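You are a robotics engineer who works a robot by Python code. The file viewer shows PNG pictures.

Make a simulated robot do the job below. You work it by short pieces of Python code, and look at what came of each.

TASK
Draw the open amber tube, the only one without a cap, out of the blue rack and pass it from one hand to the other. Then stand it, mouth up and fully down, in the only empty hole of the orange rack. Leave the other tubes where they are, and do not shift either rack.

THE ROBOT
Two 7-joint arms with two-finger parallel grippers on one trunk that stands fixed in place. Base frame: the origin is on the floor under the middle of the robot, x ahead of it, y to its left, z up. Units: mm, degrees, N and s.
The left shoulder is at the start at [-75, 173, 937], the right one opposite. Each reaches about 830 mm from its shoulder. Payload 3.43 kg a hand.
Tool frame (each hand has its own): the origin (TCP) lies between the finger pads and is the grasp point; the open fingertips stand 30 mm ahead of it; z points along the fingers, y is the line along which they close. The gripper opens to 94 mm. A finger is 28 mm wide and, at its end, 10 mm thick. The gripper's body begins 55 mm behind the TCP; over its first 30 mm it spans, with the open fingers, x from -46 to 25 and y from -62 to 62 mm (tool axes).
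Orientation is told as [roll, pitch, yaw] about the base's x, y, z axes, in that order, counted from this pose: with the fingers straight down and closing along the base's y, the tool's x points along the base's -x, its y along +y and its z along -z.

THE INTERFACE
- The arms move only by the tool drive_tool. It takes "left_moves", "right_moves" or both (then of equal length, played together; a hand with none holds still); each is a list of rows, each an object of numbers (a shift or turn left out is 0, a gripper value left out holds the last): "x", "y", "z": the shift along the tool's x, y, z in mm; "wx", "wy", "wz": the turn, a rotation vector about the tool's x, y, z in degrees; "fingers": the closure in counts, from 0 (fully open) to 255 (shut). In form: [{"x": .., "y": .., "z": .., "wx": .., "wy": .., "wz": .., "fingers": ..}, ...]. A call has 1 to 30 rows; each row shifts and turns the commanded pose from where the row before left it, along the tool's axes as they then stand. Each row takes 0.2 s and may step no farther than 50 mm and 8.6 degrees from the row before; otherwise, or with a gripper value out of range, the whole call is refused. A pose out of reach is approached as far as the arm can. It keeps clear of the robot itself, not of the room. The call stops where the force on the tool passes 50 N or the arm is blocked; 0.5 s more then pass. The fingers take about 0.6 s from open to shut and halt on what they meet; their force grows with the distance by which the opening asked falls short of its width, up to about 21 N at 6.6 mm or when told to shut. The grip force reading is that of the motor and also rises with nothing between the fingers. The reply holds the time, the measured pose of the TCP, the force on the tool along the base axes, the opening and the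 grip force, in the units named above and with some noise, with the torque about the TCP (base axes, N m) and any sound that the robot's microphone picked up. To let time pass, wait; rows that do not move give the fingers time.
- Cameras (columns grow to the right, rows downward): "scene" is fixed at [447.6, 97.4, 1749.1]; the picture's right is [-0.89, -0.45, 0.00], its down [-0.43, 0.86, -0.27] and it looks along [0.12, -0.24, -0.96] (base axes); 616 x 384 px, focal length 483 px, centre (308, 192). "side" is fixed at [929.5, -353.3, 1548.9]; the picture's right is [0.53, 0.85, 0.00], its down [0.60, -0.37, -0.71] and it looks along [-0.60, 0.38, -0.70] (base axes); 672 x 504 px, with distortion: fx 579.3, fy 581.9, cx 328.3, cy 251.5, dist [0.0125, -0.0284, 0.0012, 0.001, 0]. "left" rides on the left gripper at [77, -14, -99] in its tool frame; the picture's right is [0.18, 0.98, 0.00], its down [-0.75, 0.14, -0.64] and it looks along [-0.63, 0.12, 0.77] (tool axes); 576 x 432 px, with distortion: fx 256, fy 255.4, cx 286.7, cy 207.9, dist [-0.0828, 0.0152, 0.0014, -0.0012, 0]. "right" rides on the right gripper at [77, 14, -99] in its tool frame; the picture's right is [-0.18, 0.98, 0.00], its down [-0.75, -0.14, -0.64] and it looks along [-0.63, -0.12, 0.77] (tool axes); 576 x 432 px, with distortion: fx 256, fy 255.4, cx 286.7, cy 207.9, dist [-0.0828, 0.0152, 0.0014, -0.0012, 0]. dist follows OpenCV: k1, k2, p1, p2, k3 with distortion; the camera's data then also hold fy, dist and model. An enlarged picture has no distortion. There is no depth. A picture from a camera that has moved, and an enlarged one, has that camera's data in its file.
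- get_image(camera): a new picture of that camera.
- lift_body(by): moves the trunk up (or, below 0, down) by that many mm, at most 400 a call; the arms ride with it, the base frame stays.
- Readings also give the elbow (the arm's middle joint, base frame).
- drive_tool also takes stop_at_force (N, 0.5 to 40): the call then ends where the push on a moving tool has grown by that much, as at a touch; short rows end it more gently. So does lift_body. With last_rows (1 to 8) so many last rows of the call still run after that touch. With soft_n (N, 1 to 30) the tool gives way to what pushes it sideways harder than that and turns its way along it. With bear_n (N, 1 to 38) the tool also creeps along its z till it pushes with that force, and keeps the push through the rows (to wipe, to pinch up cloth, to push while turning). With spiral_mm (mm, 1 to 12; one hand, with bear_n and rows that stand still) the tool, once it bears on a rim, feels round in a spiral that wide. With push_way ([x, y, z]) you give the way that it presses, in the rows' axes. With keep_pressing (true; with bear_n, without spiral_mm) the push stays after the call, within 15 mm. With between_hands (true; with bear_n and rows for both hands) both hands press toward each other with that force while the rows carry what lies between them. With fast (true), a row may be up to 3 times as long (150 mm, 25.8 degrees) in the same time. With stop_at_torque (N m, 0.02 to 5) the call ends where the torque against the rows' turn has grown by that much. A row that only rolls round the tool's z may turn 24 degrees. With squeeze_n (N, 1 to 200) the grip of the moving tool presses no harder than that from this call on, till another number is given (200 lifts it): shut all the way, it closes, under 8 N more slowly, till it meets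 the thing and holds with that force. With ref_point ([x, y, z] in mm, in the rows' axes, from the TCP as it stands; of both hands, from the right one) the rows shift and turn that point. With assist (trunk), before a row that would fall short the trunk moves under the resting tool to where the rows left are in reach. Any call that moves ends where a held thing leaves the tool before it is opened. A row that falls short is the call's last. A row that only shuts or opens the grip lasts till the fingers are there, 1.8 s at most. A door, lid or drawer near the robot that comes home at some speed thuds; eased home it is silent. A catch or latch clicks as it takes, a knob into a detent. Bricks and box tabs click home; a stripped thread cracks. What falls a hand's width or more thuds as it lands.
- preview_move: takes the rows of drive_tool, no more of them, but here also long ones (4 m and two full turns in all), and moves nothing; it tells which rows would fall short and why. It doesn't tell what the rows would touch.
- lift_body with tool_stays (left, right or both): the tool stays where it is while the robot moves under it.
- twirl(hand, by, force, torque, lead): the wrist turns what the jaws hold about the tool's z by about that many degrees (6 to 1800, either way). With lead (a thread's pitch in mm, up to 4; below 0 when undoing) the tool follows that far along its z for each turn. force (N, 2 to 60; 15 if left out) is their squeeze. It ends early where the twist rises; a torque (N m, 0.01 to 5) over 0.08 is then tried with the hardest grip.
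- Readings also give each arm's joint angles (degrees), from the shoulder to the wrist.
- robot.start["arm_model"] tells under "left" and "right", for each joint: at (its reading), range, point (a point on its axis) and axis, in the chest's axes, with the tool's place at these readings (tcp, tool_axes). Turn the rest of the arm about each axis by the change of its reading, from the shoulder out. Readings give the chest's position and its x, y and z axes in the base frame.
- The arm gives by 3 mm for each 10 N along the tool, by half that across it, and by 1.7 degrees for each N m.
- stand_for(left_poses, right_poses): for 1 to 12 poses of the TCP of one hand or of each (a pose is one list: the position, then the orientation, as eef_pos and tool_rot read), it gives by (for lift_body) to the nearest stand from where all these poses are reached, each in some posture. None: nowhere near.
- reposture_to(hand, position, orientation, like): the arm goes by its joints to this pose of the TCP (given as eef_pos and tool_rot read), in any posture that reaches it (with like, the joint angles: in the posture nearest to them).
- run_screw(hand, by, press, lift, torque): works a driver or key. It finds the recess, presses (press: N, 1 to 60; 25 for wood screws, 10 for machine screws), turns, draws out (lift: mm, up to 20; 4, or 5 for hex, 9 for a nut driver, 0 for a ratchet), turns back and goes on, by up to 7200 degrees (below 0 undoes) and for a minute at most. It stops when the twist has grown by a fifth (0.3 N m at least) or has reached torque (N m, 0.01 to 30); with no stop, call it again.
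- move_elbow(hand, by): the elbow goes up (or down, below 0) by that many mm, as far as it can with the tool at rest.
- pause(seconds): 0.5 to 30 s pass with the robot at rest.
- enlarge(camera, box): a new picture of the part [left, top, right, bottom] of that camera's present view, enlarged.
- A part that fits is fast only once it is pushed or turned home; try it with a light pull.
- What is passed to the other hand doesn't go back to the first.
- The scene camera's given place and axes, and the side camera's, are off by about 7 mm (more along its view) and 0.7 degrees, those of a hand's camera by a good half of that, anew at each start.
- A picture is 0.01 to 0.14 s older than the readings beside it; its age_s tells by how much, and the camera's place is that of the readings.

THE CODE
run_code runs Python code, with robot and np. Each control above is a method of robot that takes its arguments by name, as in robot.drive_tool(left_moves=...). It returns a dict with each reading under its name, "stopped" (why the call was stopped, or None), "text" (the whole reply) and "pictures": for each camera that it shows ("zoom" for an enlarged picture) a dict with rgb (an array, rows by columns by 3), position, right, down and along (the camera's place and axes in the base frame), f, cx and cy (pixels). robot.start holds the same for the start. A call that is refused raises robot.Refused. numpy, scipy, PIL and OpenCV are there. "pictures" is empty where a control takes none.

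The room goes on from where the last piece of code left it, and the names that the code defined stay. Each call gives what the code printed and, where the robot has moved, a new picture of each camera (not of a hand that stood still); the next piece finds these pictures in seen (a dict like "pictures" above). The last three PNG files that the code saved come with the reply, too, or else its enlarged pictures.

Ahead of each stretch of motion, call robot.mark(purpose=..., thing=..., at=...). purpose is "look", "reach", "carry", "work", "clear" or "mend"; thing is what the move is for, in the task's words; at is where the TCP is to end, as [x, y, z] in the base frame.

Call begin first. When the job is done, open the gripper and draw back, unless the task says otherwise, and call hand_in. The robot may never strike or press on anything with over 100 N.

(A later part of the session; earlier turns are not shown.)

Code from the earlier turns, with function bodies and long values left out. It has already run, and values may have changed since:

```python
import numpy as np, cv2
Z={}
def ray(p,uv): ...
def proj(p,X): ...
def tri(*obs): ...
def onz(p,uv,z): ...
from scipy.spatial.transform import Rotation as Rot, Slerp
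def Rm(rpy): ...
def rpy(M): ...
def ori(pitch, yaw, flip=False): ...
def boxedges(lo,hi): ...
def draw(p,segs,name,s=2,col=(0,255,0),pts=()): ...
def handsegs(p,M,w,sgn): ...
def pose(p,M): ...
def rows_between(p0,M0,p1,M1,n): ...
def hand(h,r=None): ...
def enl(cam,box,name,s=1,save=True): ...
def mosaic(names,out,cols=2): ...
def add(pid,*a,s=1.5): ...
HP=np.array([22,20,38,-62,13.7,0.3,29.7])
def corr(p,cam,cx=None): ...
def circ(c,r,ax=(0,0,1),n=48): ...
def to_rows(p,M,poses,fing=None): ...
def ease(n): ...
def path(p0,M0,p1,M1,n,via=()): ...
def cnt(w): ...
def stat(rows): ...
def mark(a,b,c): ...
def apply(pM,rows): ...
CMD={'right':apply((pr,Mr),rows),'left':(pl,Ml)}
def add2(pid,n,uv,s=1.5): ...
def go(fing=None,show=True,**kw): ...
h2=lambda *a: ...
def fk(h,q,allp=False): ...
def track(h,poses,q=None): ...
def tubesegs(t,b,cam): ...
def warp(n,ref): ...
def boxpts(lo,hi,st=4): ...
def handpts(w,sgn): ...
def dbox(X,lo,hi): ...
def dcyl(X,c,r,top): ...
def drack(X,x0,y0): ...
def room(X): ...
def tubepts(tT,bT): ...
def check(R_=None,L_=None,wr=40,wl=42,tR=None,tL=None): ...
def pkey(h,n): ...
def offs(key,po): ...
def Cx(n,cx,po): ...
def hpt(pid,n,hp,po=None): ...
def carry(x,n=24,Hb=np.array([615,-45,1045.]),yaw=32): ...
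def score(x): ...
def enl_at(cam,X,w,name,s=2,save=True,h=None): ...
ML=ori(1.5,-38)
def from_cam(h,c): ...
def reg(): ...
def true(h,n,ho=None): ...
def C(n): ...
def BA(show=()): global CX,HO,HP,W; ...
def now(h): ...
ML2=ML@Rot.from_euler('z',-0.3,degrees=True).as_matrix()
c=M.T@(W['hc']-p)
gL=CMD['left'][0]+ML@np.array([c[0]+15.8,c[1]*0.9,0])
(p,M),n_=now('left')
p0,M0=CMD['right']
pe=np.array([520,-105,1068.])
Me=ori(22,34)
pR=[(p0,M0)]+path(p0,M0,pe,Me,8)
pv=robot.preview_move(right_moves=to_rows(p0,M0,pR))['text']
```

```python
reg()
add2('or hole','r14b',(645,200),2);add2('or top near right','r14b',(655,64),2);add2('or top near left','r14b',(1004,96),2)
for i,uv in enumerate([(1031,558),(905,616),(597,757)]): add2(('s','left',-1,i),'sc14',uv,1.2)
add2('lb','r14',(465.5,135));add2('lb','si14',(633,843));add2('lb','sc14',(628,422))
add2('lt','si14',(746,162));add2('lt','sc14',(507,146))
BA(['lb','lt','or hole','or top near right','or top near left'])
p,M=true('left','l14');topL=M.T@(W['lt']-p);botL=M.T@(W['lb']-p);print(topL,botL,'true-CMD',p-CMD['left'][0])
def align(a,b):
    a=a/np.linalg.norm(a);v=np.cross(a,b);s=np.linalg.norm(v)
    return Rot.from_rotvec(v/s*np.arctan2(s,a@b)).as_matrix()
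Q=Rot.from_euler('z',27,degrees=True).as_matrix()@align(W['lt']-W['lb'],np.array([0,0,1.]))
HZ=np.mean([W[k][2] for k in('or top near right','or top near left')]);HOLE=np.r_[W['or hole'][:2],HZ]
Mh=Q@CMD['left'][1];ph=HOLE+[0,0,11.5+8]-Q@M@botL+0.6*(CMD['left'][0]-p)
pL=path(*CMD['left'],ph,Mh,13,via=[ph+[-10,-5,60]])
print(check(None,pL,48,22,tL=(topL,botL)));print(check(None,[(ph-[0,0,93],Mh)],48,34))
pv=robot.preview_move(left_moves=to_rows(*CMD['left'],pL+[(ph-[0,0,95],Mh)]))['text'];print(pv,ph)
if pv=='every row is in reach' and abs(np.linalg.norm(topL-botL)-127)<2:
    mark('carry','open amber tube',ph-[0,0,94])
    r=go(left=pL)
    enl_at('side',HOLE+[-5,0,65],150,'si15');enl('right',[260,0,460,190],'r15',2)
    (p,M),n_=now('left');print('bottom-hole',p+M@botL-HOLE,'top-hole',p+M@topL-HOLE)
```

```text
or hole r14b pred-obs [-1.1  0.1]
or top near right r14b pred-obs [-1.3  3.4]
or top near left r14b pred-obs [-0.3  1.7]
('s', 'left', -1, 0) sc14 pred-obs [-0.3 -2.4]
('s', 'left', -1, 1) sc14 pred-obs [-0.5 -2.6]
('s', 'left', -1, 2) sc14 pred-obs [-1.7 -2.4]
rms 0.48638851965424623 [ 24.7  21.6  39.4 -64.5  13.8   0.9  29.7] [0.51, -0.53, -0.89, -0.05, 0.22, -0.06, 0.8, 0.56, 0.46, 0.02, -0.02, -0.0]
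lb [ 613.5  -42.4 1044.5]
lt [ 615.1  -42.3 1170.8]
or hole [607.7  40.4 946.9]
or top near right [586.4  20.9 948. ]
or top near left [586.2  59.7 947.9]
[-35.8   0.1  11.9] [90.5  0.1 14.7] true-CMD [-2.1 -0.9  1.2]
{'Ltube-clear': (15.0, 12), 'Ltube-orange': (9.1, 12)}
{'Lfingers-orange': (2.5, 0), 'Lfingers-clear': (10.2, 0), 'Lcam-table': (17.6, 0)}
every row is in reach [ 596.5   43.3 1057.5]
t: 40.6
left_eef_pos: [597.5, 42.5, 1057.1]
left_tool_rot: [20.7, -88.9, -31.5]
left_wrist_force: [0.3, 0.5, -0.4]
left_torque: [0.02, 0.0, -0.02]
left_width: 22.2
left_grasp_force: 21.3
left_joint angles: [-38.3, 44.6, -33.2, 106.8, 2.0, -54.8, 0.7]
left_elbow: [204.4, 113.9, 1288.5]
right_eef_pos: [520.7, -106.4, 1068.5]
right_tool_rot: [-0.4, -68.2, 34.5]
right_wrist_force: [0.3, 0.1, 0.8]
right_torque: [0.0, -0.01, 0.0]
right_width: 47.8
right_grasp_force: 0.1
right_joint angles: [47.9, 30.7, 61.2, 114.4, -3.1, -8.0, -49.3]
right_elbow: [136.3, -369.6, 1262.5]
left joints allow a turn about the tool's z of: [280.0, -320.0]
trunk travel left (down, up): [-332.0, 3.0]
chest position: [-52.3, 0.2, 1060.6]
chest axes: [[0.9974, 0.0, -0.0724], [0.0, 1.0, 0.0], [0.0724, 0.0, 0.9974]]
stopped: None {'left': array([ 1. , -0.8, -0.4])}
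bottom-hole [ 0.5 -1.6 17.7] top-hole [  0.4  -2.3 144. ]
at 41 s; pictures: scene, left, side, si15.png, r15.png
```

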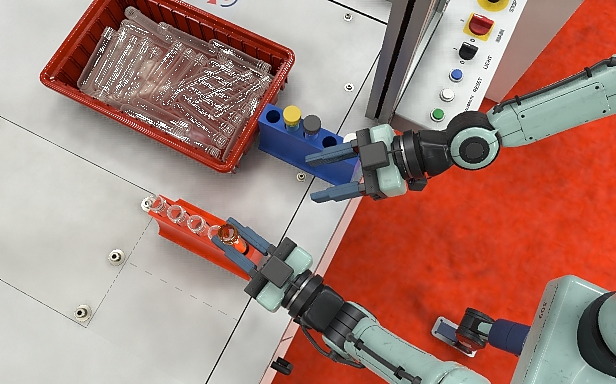

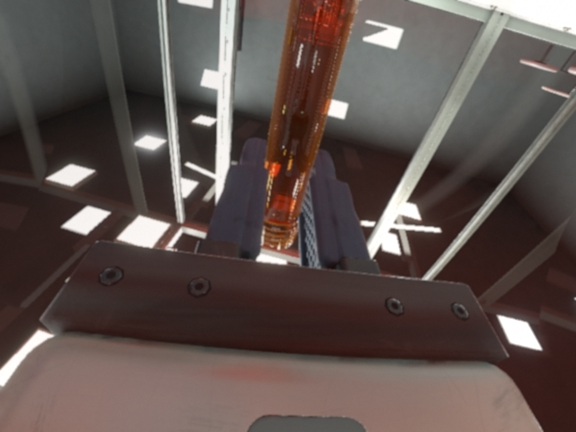

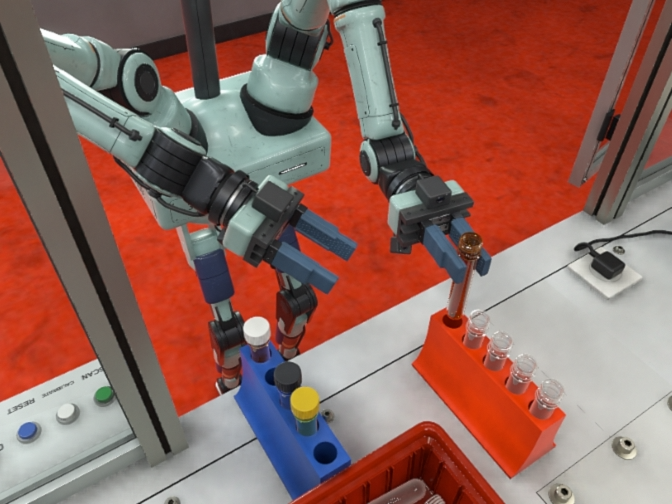

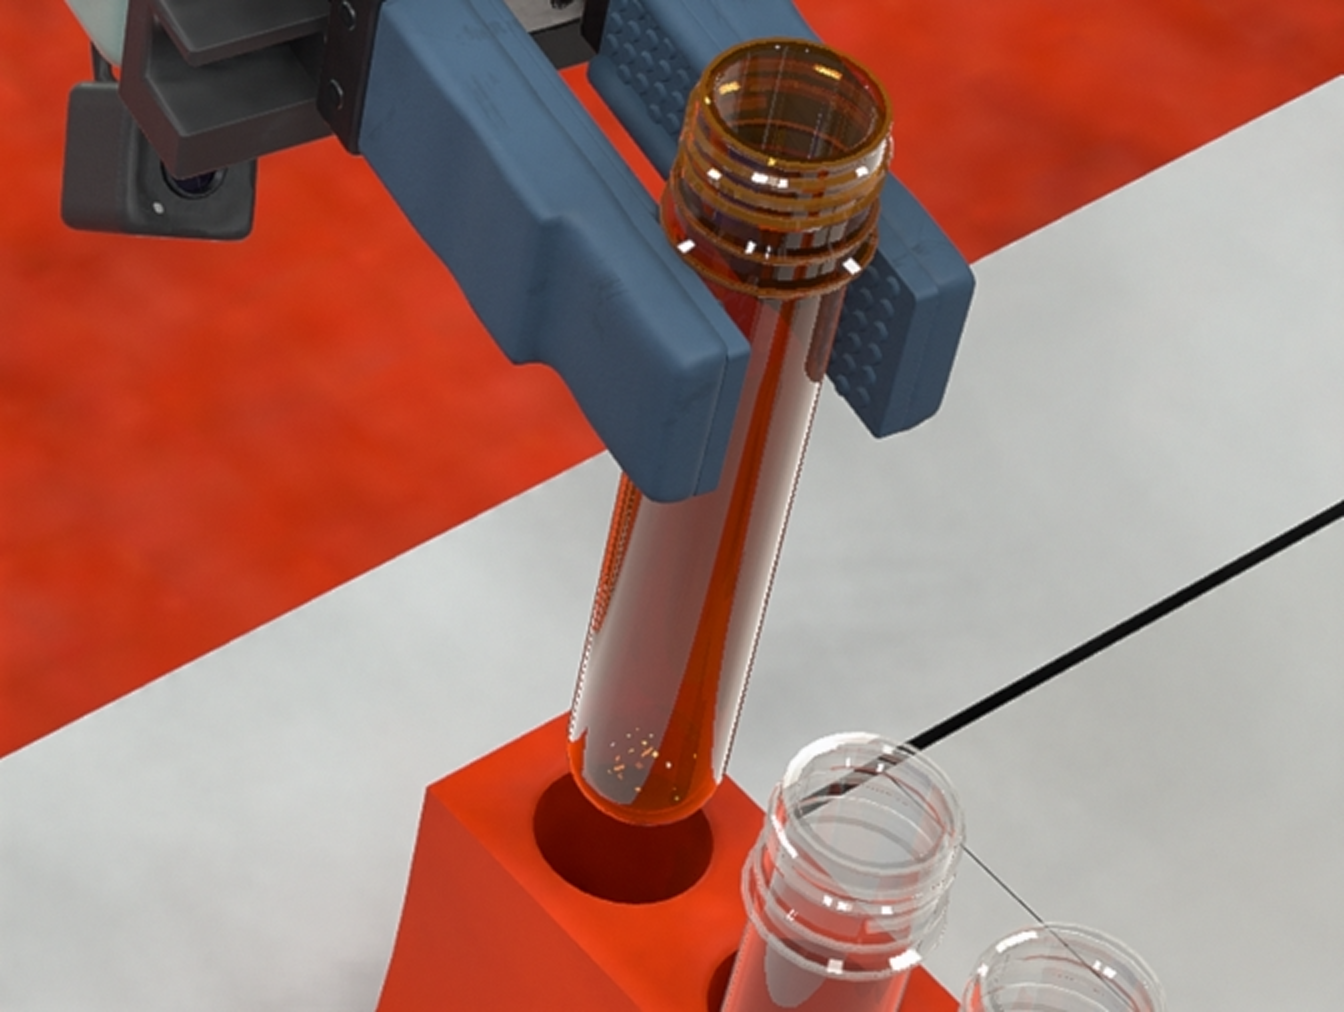

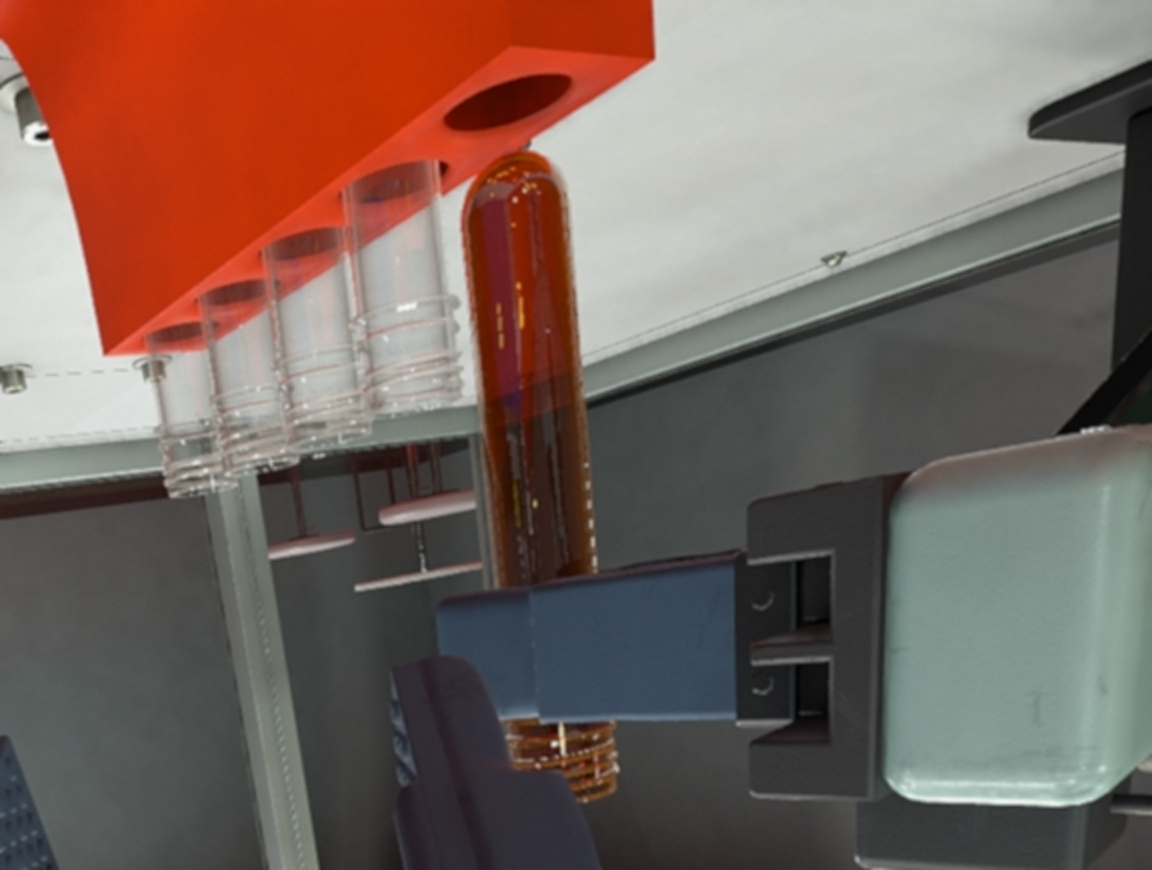

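```python
bb,e=tri((C('si15'),h2(646,750)),(C('r15'),h2(516,211)));hh,e2=tri((C('si15'),h2(622,838)),(C('r15'),h2(507,103)))
print('seen bottom-hole',bb-hh,e,e2,hh)
(p,M),n_=now('left');eb=p+M@botL-HOLE
assert np.linalg.norm((bb-hh)[:2]-eb[:2])<1.2
def step(dz,n,gain=0.9):
    (p,M),_=now('left');b_,t_=p+M@botL,p+M@topL
    Q=Rot.from_rotvec(gain*Rot.from_matrix(align(t_-b_,np.array([0,0,1.]))).as_rotvec()).as_matrix()
    d=gain*(HOLE-(p+Q@M@botL));d[2]=0
    p0,M0=CMD['left'];ps=[]
    for s in ease(n):
        k=min(1,s*dz/9);ps.append((p0+d*k-[0,0,dz*s],Rot.from_rotvec(k*Rot.from_matrix(Q).as_rotvec()).as_matrix()@M0))
    r=go(left=ps,stop_at_force=4,show=False)
    (p,M),_=now('left')
    print('corr',d,'bottom-hole',p+M@botL-HOLE,'top-hole',p+M@topL-HOLE,'finger gap',(p+M@np.array([13.9,0,30]))[2]-HZ,r['left_wrist_force'],r['left_torque'],r['left_width'])
    return r
mark('carry','open amber tube',CMD['left'][0]+[-.5,2,-92])
r=step(45,10)
enl_at('side',HOLE+[-5,0,35],130,'si16',1);enl('right',[270,0,430,130],'r16',1);
```

```text
seen bottom-hole [ 0.2  0.5 19.6] [0.3, 0.3] [0.5, 0.5] [608.1  40.3 946.8]
Traceback (most recent call last):
  File "code42", line 5, in <module>
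    assert np.linalg.norm((bb-hh)[:2]-eb[:2])<1.2
           ^^^^^^^^^^^^^^^^^^^^^^^^^^^^^^^^^^^^^^
AssertionError
at 41 s; pictures: 270_zoom.png
```

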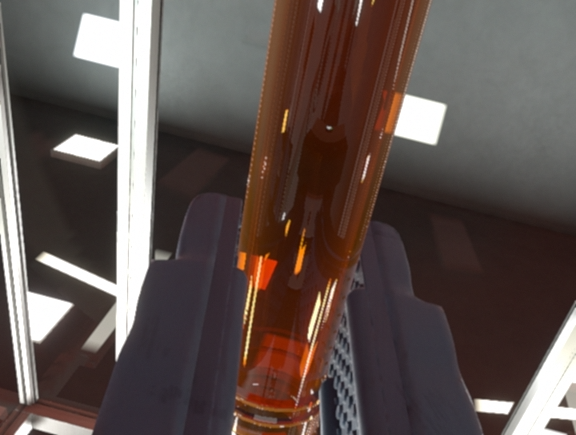

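```python
for k,uv in {(-1,-1):(748,348),(1,-1):(717,489),(-1,1):(918,298),(1,1):(877,438)}.items(): print(k,proj(C('si15'),hpt(('f','left')+k,'si15',HP))*2-uv)
print('top',proj(C('si15'),p+M@topL)*2-(794,104),'bot',proj(C('si15'),p+M@botL)*2-(646,750),'hole',proj(C('si15'),W['or hole'])*2-(622,838))
print('bot r',proj(C('r15'),p+M@botL)*2-(516,211),'hole',proj(C('r15'),W['or hole'])*2-(507,103), 'top',proj(C('r15'),p+M@topL)*2)
enl_at('scene',HOLE+[-30,8,90],115,'sc15',save=False)
enl('right',[295,0,400,80],'r15b',save=False)
for n_,o in(('sc15','o1.png'),('r15b','o2.png')):
    draw(C(n_),tubesegs(p+M@topL,p+M@botL,C(n_))+circ(W['or hole'],13),o,pts=[hpt(('s','left',-1,i),n_,HP) for i in range(4)])
```

```text
(-1, -1) [-9.3 10.1]
(1, -1) [-14.   12.3]
(-1, 1) [-15.3  10.3]
(1, 1) [-14.4  13.6]
top [-14.3  14. ] bot [-10.5   6.9] hole [ 0.6 -5.6]
bot r [-8.4 -4.8] hole [-0.5 -1. ] top [553.3 788.7]
at 41 s; pictures: o1.png, o2.png
```

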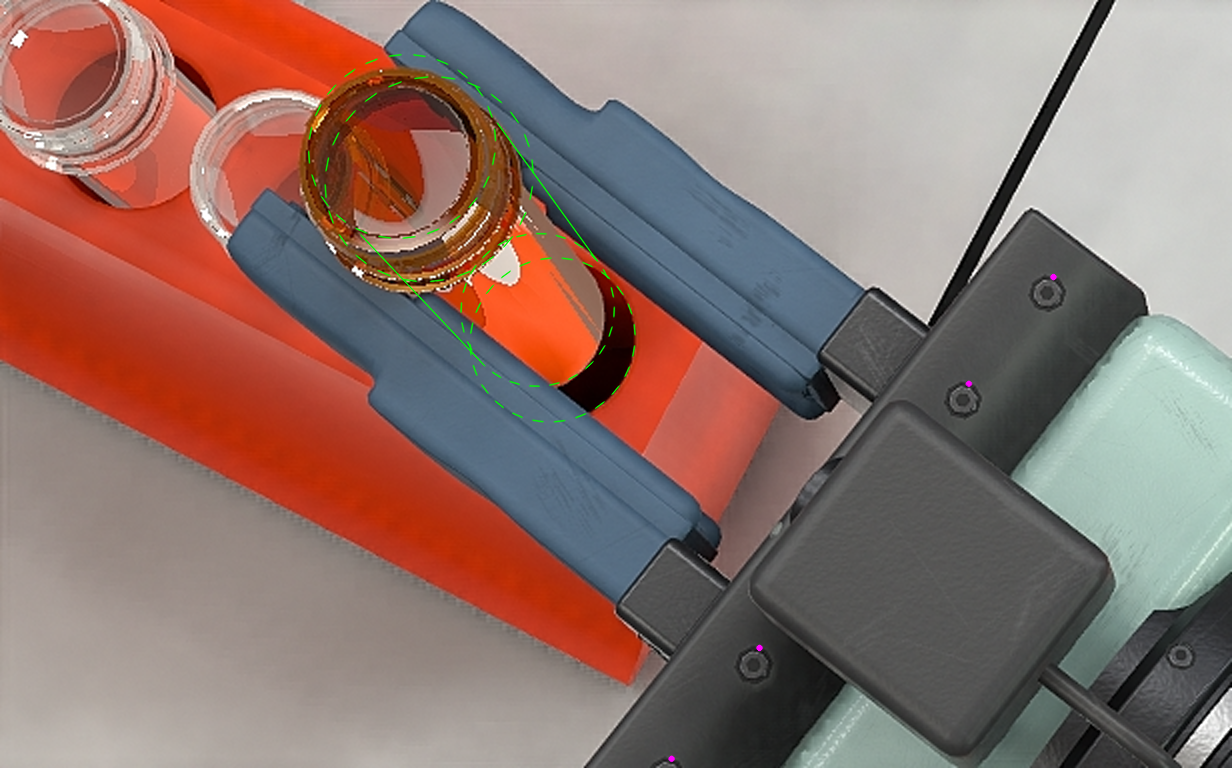

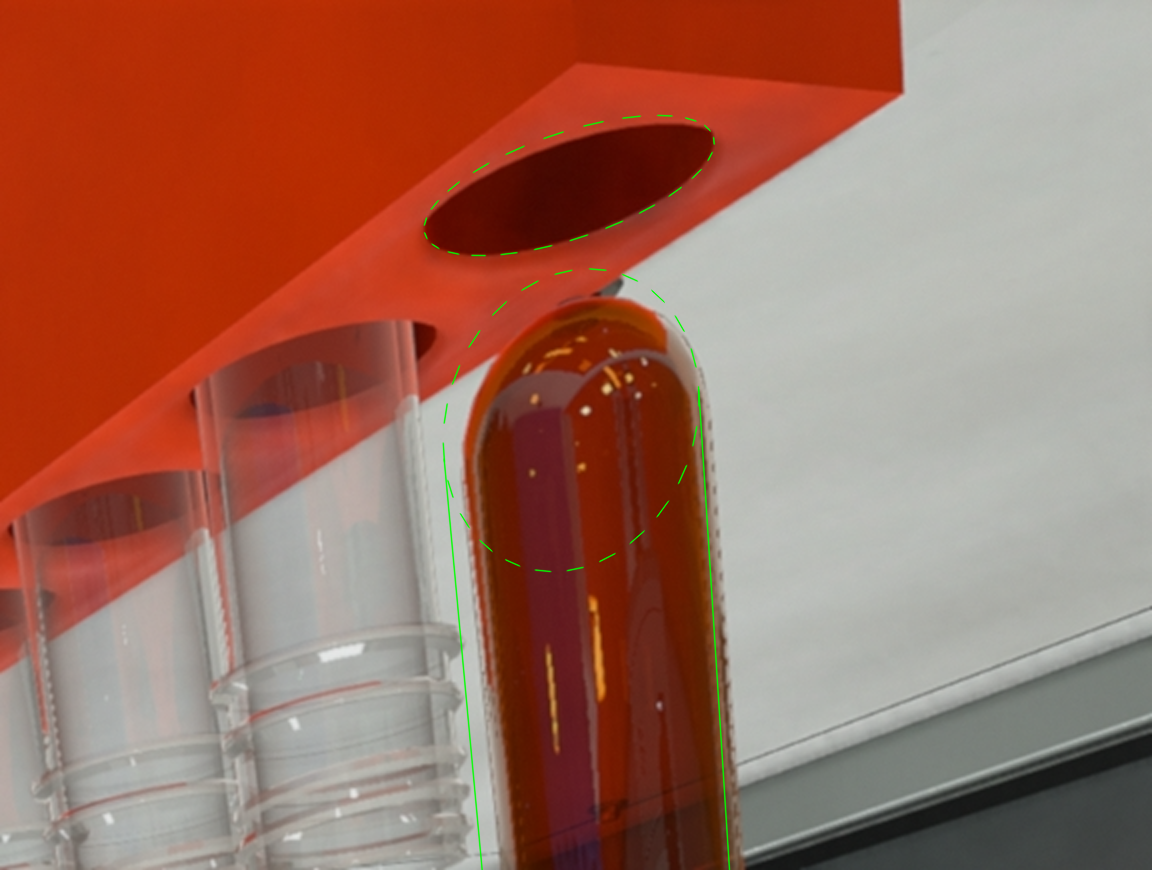

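```python
tt,e=tri((C('si15'),h2(794,104)),(C('sc15'),h2(392,162)));print('top-hole',tt-hh,e)
assert np.linalg.norm((tt-hh)[:2])<1.2
p0,M0=CMD['left'];d=-((tt+bb)/2-hh);d[2]=-93
mark('carry','open amber tube',p0+d)
r=go(left=path(p0,M0,p0+d,M0,21),stop_at_force=4)
enl_at('side',HOLE+[-5,0,20],112,'si16',2);enl('right',[295,0,400,80],'r16',2);
print([proj(C('si16'),W[k])*2 for k in('or top near right','or base near right')])
```

```text
top-hole [ -0.1   0.3 146.3] [0.1, 0.1]
t: 45.2
left_eef_pos: [596.2, 43.8, 963.5]
left_tool_rot: [18.8, -88.9, -29.7]
left_wrist_force: [0.4, -0.5, 0.3]
left_torque: [0.0, -0.02, -0.02]
left_width: 22.2
left_grasp_force: 21.2
left_joint angles: [-32.5, 57.5, -31.1, 104.3, 2.9, -65.6, 3.9]
left_elbow: [245.8, 94.0, 1227.9]
right_eef_pos: [520.8, -106.3, 1068.6]
right_tool_rot: [-0.4, -68.2, 34.5]
right_wrist_force: [0.0, 0.1, -0.2]
right_torque: [0.01, 0.0, -0.01]
right_width: 47.8
right_grasp_force: 0.1
right_joint angles: [47.9, 30.6, 61.2, 114.3, -3.1, -8.0, -49.3]
right_elbow: [136.3, -369.6, 1262.5]
left joints allow a turn about the tool's z of: [260.0, -300.0]
trunk travel left (down, up): [-332.0, 3.0]
chest position: [-52.4, 0.2, 1060.5]
chest axes: [[0.9973, 0.0, -0.0729], [0.0, 1.0, 0.0], [0.0729, 0.0, 0.9973]]
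stopped: None {'left': array([-0.3,  0.9, -1. ])}
[array([415.4, 594.9]), array([ 185.7, 1165.3])]
at 45 s; pictures: scene, left, side, si16.png, r16.png
```

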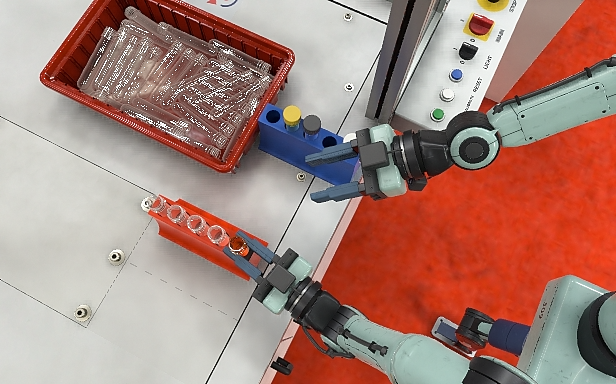

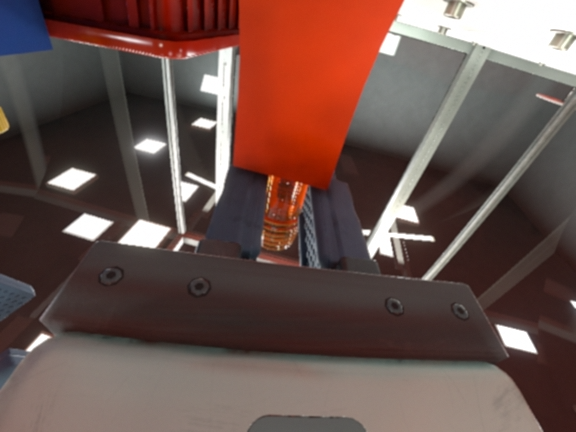

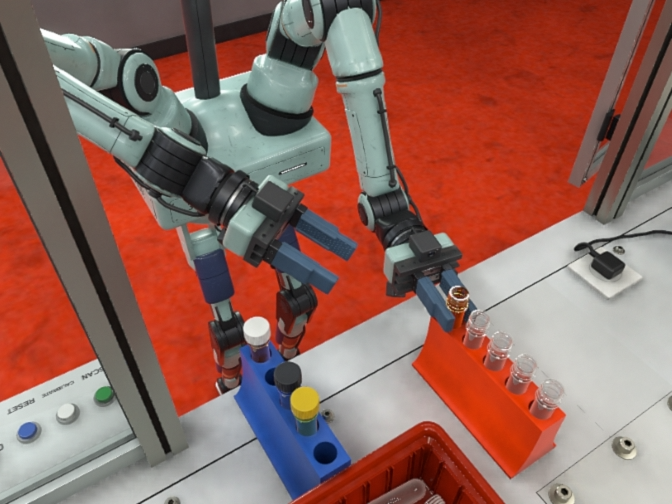

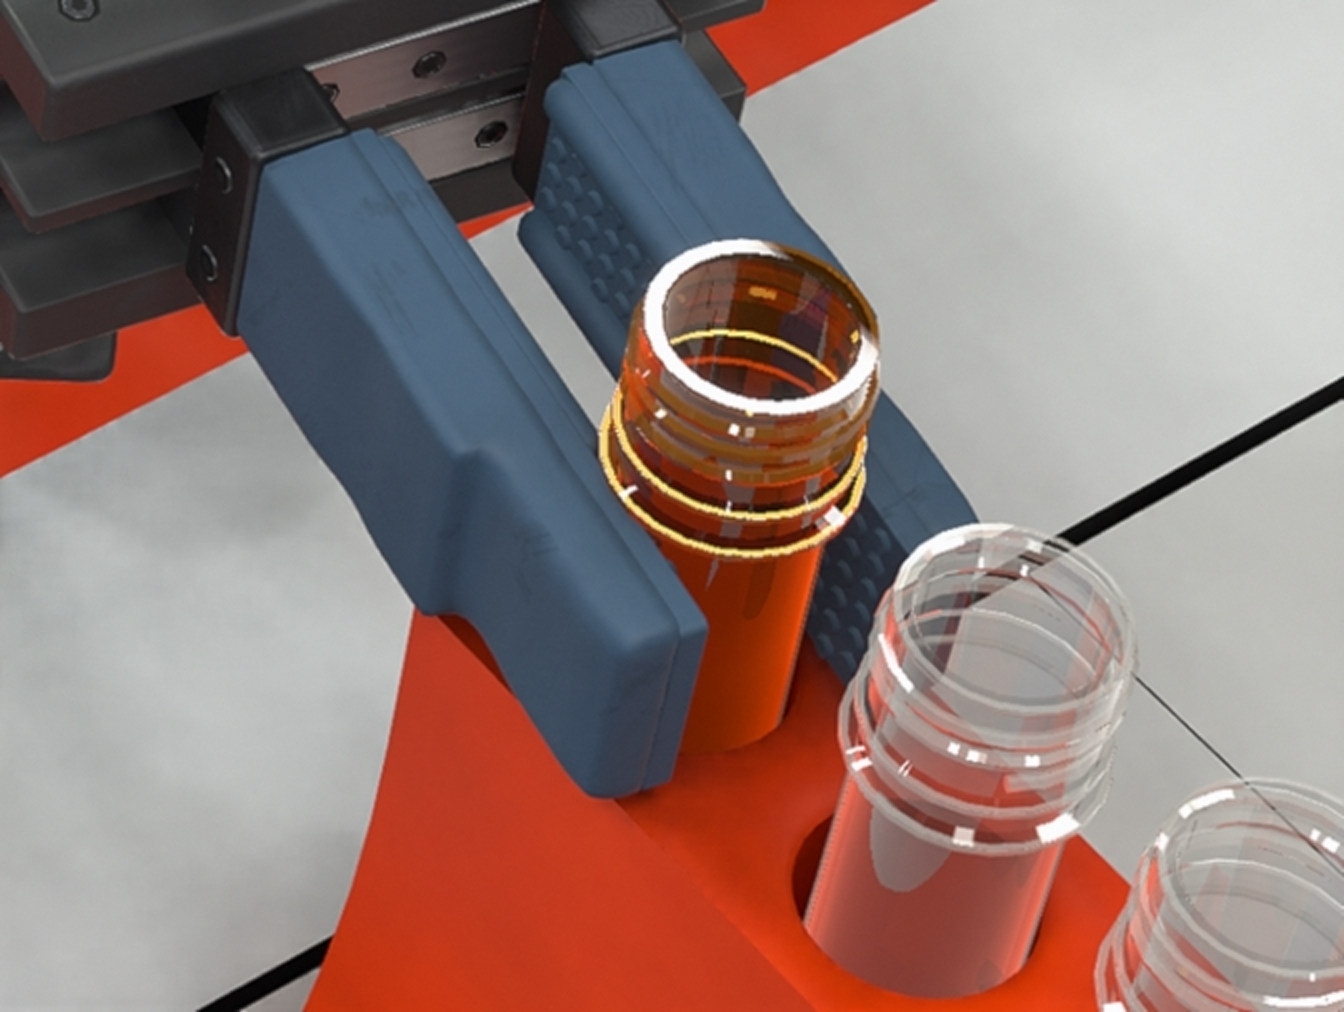

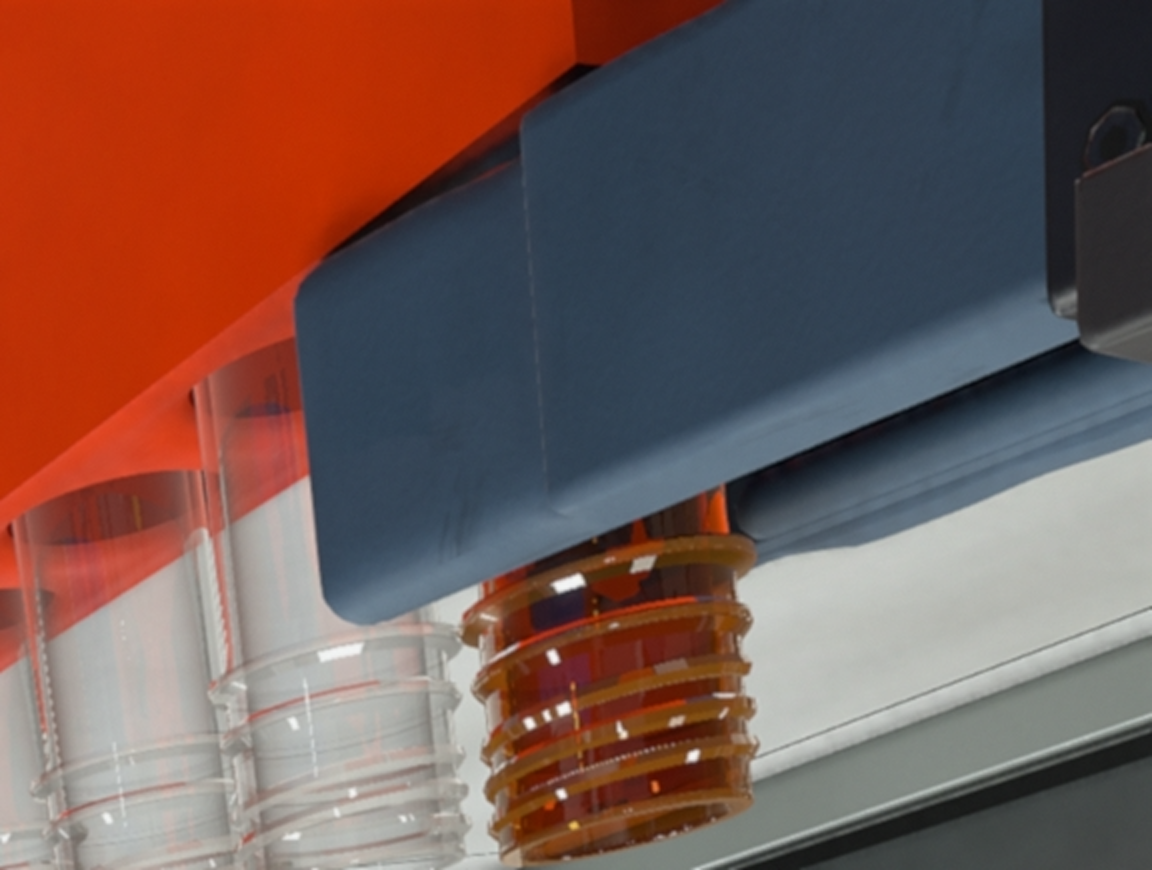

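```python
p0,M0=CMD['left'];pe=p0-M0[:,2]*115+[0,8,55]
pL=[(p0,M0)]+path(p0,M0,pe,M0,8,via=[p0-M0[:,2]*60+[0,0,14]])
print(check(None,pL,48,42));pv=robot.preview_move(left_moves=to_rows(p0,M0,pL))['text'];print(pv)
if pv=='every row is in reach':
    mark('clear','open amber tube',pe)
    r=go(left=pL,fing={'left':cnt(42)})
    enl('side',[400,285,590,490],'si_or_end',save=False);enl('scene',[135,180,275,290],'sc_or_end',save=False)
    enl('side',[210,300,380,504],'si_blue_end',save=False);enl('scene',[240,80,380,200],'sc_blue_end',save=False)
    mosaic(['si_or','si_or_end','si_blue','si_blue_end'],'m1.png');mosaic(['sc_or','sc_or_end','sc_blue','sc_blue_end'],'m2.png')
    enl('right',[250,0,400,112],'r17',2);
```

```text
{'Lfingers-orange': (2.6, 0), 'Lfingers-clear': (11.7, 0), 'Lcam-table': (17.6, 0)}
every row is in reach
t: 47.8
left_eef_pos: [484.9, 73.5, 1020.9]
left_tool_rot: [19.0, -88.8, -30.0]
left_wrist_force: [-0.9, -0.5, 0.1]
left_torque: [0.0, -0.01, 0.01]
left_width: 42.4
left_grasp_force: 0.1
left_joint angles: [-40.8, 39.4, -35.1, 133.2, 0.7, -75.9, 0.5]
left_elbow: [181.4, 128.0, 1307.9]
right_eef_pos: [520.6, -106.2, 1068.4]
right_tool_rot: [-0.3, -68.2, 34.5]
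right_wrist_force: [0.0, -0.1, -0.3]
right_torque: [-0.02, -0.01, 0.0]
right_width: 47.8
right_grasp_force: 0.1
right_joint angles: [47.9, 30.7, 61.2, 114.4, -3.1, -8.0, -49.3]
right_elbow: [136.3, -369.6, 1262.5]
left joints allow a turn about the tool's z of: [260.0, -310.0]
trunk travel left (down, up): [-332.0, 3.0]
chest position: [-52.4, 0.2, 1060.6]
chest axes: [[0.9974, 0.0, -0.0726], [0.0, 1.0, 0.0], [0.0726, 0.0, 0.9974]]
stopped: None {'left': array([ 1.3,  0.7, -0.5])}
(506, 672, 3)
(384, 616, 3)
at 48 s; pictures: scene, left, side, m1.png, m2.png, r17.png
```

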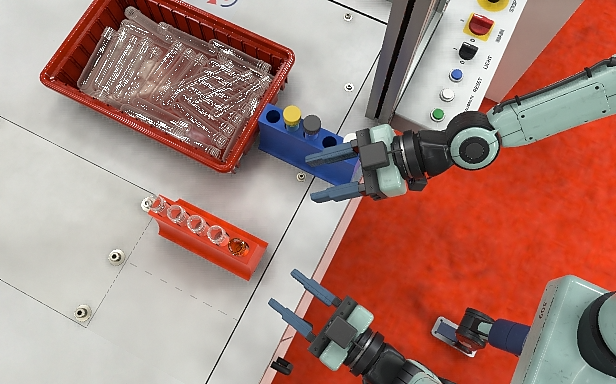

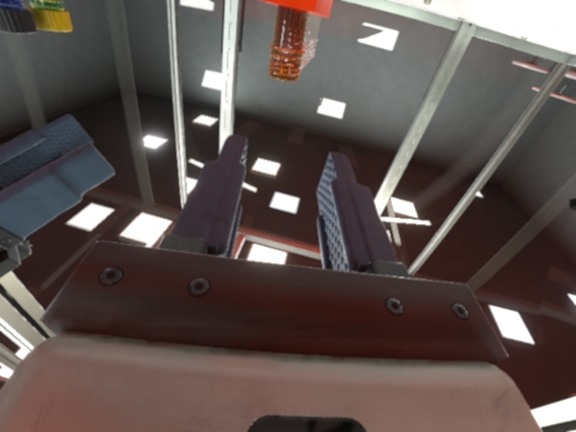

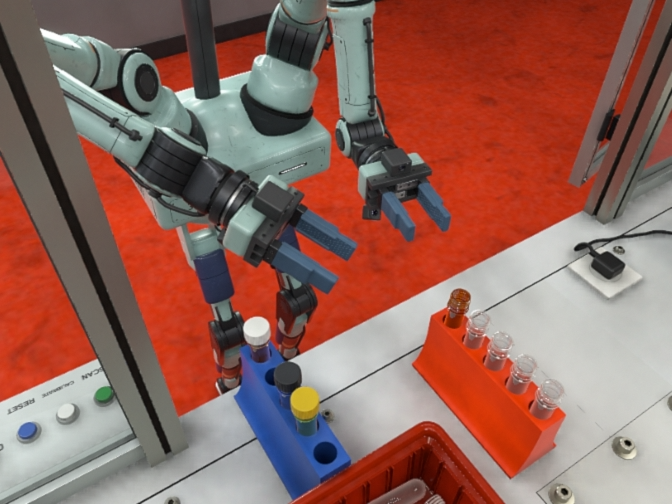

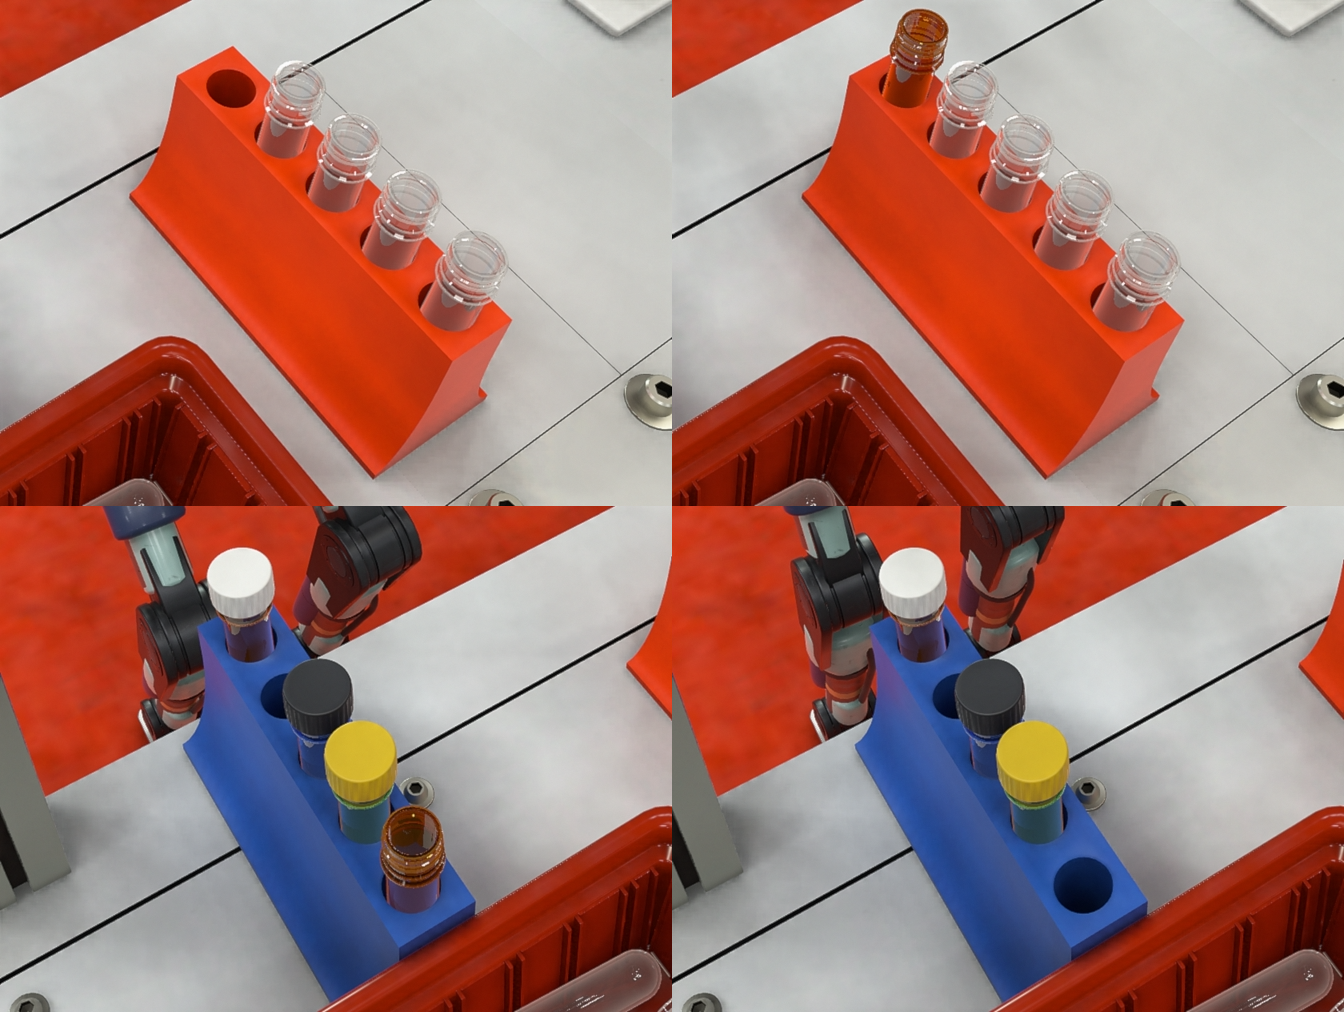

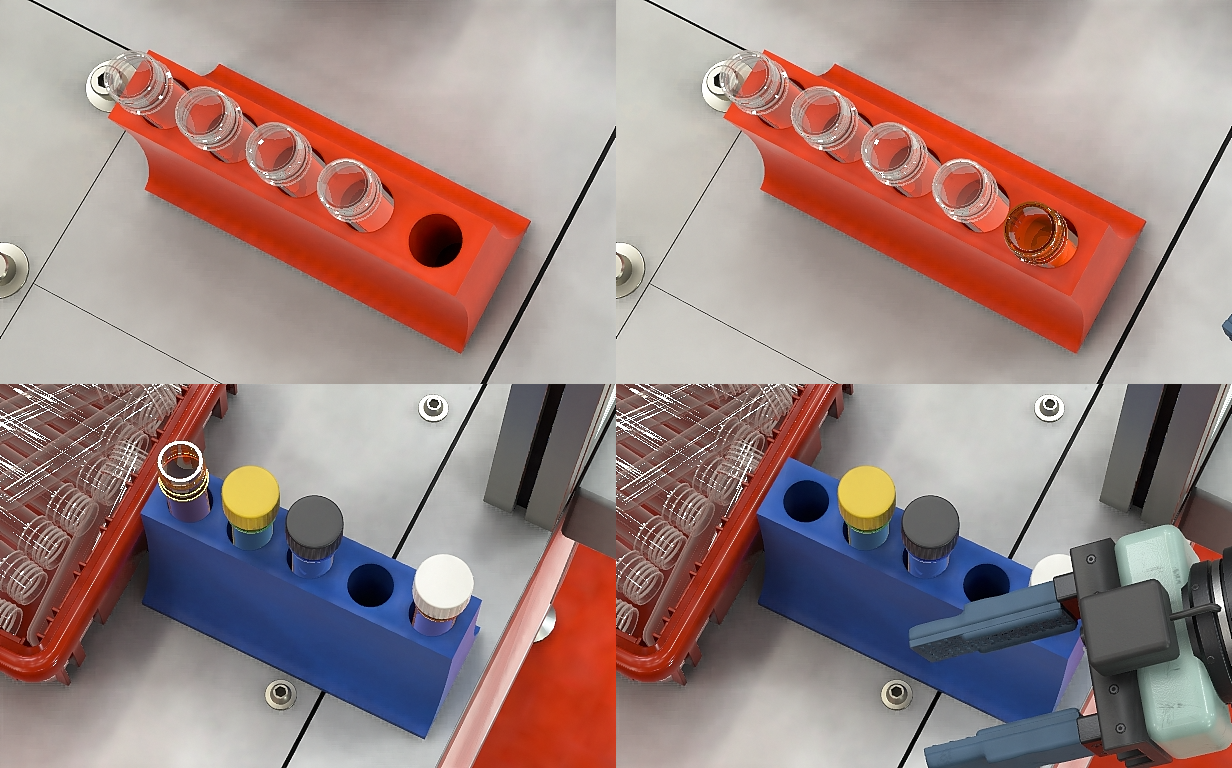

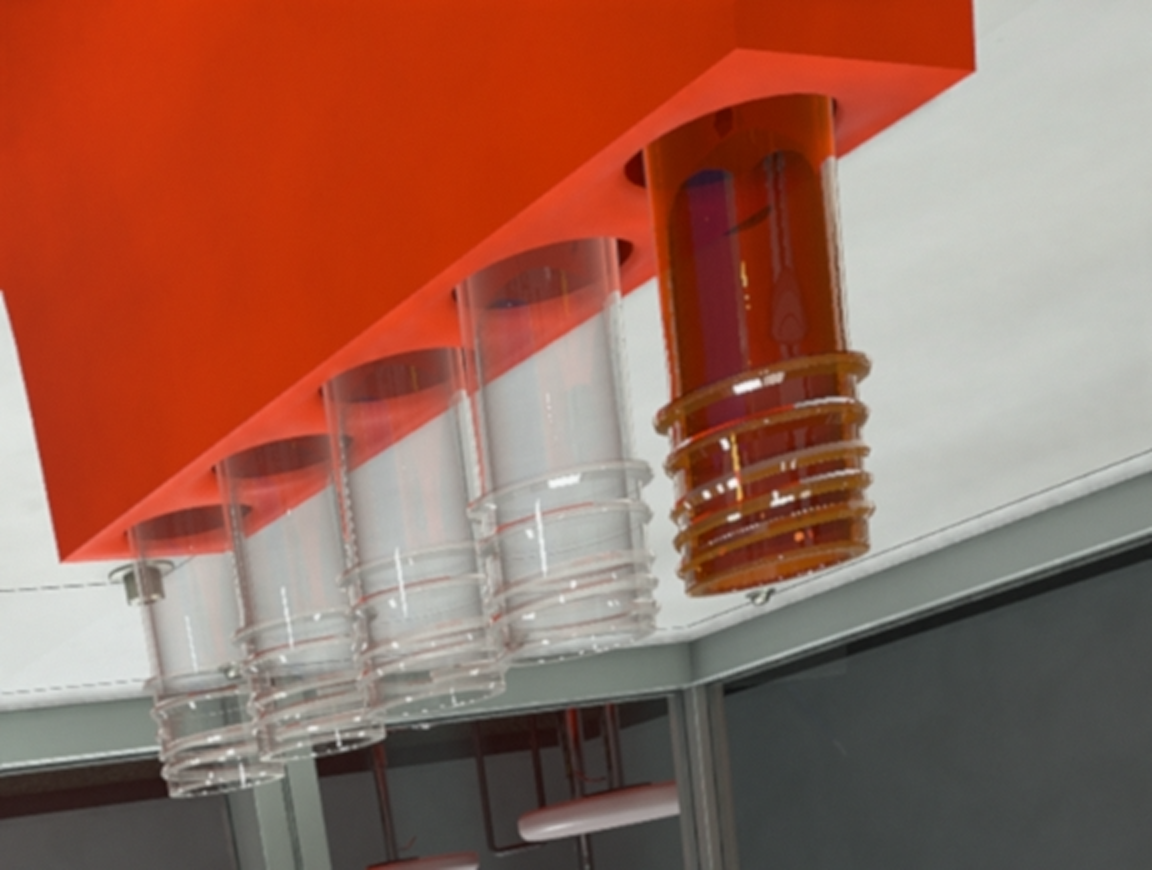

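```python
print('amber top',tri((C('si_or_end'),(923-672,28.5)),(C('sc_or_end'),(1031-616,228)),(C('r17'),h2(777,567))))
print('neighbour top',tri((C('si_or2'),h2(928,378)),(C('sc_or_end'),(960-616,185)),(C('r17'),h2(578,640))))
for a,(x0,y0,x1,y1) in (('si_or',(115,170,175,230)),('si_or',(345,440,405,490)),('si_blue',(190,245,250,340)),('si_blue',(325,210,400,300)),('si_blue',(283,150,355,215)),('si_blue',(212,45,272,110))):
    print(a,np.array(cv2.minMaxLoc(cv2.matchTemplate(Z[a+'_end']['rgb'],Z[a]['rgb'][y0:y1,x0:x1],cv2.TM_CCOEFF_NORMED))[3])-(x0,y0))
```

```text
amber top (array([609. ,  43.4, 994.9]), [0.5, 0.1, 0.5])
neighbour top (array([647.6,  40.7, 995.1]), [0.2, 0.1, 0.2])
si_or [0 0]
si_or [0 0]
si_blue [0 0]
si_blue [0 0]
si_blue [0 0]
si_blue [0 0]
at 48 s; pictures: none, as the robot has not moved
```

Request:
hand_in()

```text
Handed in.
```

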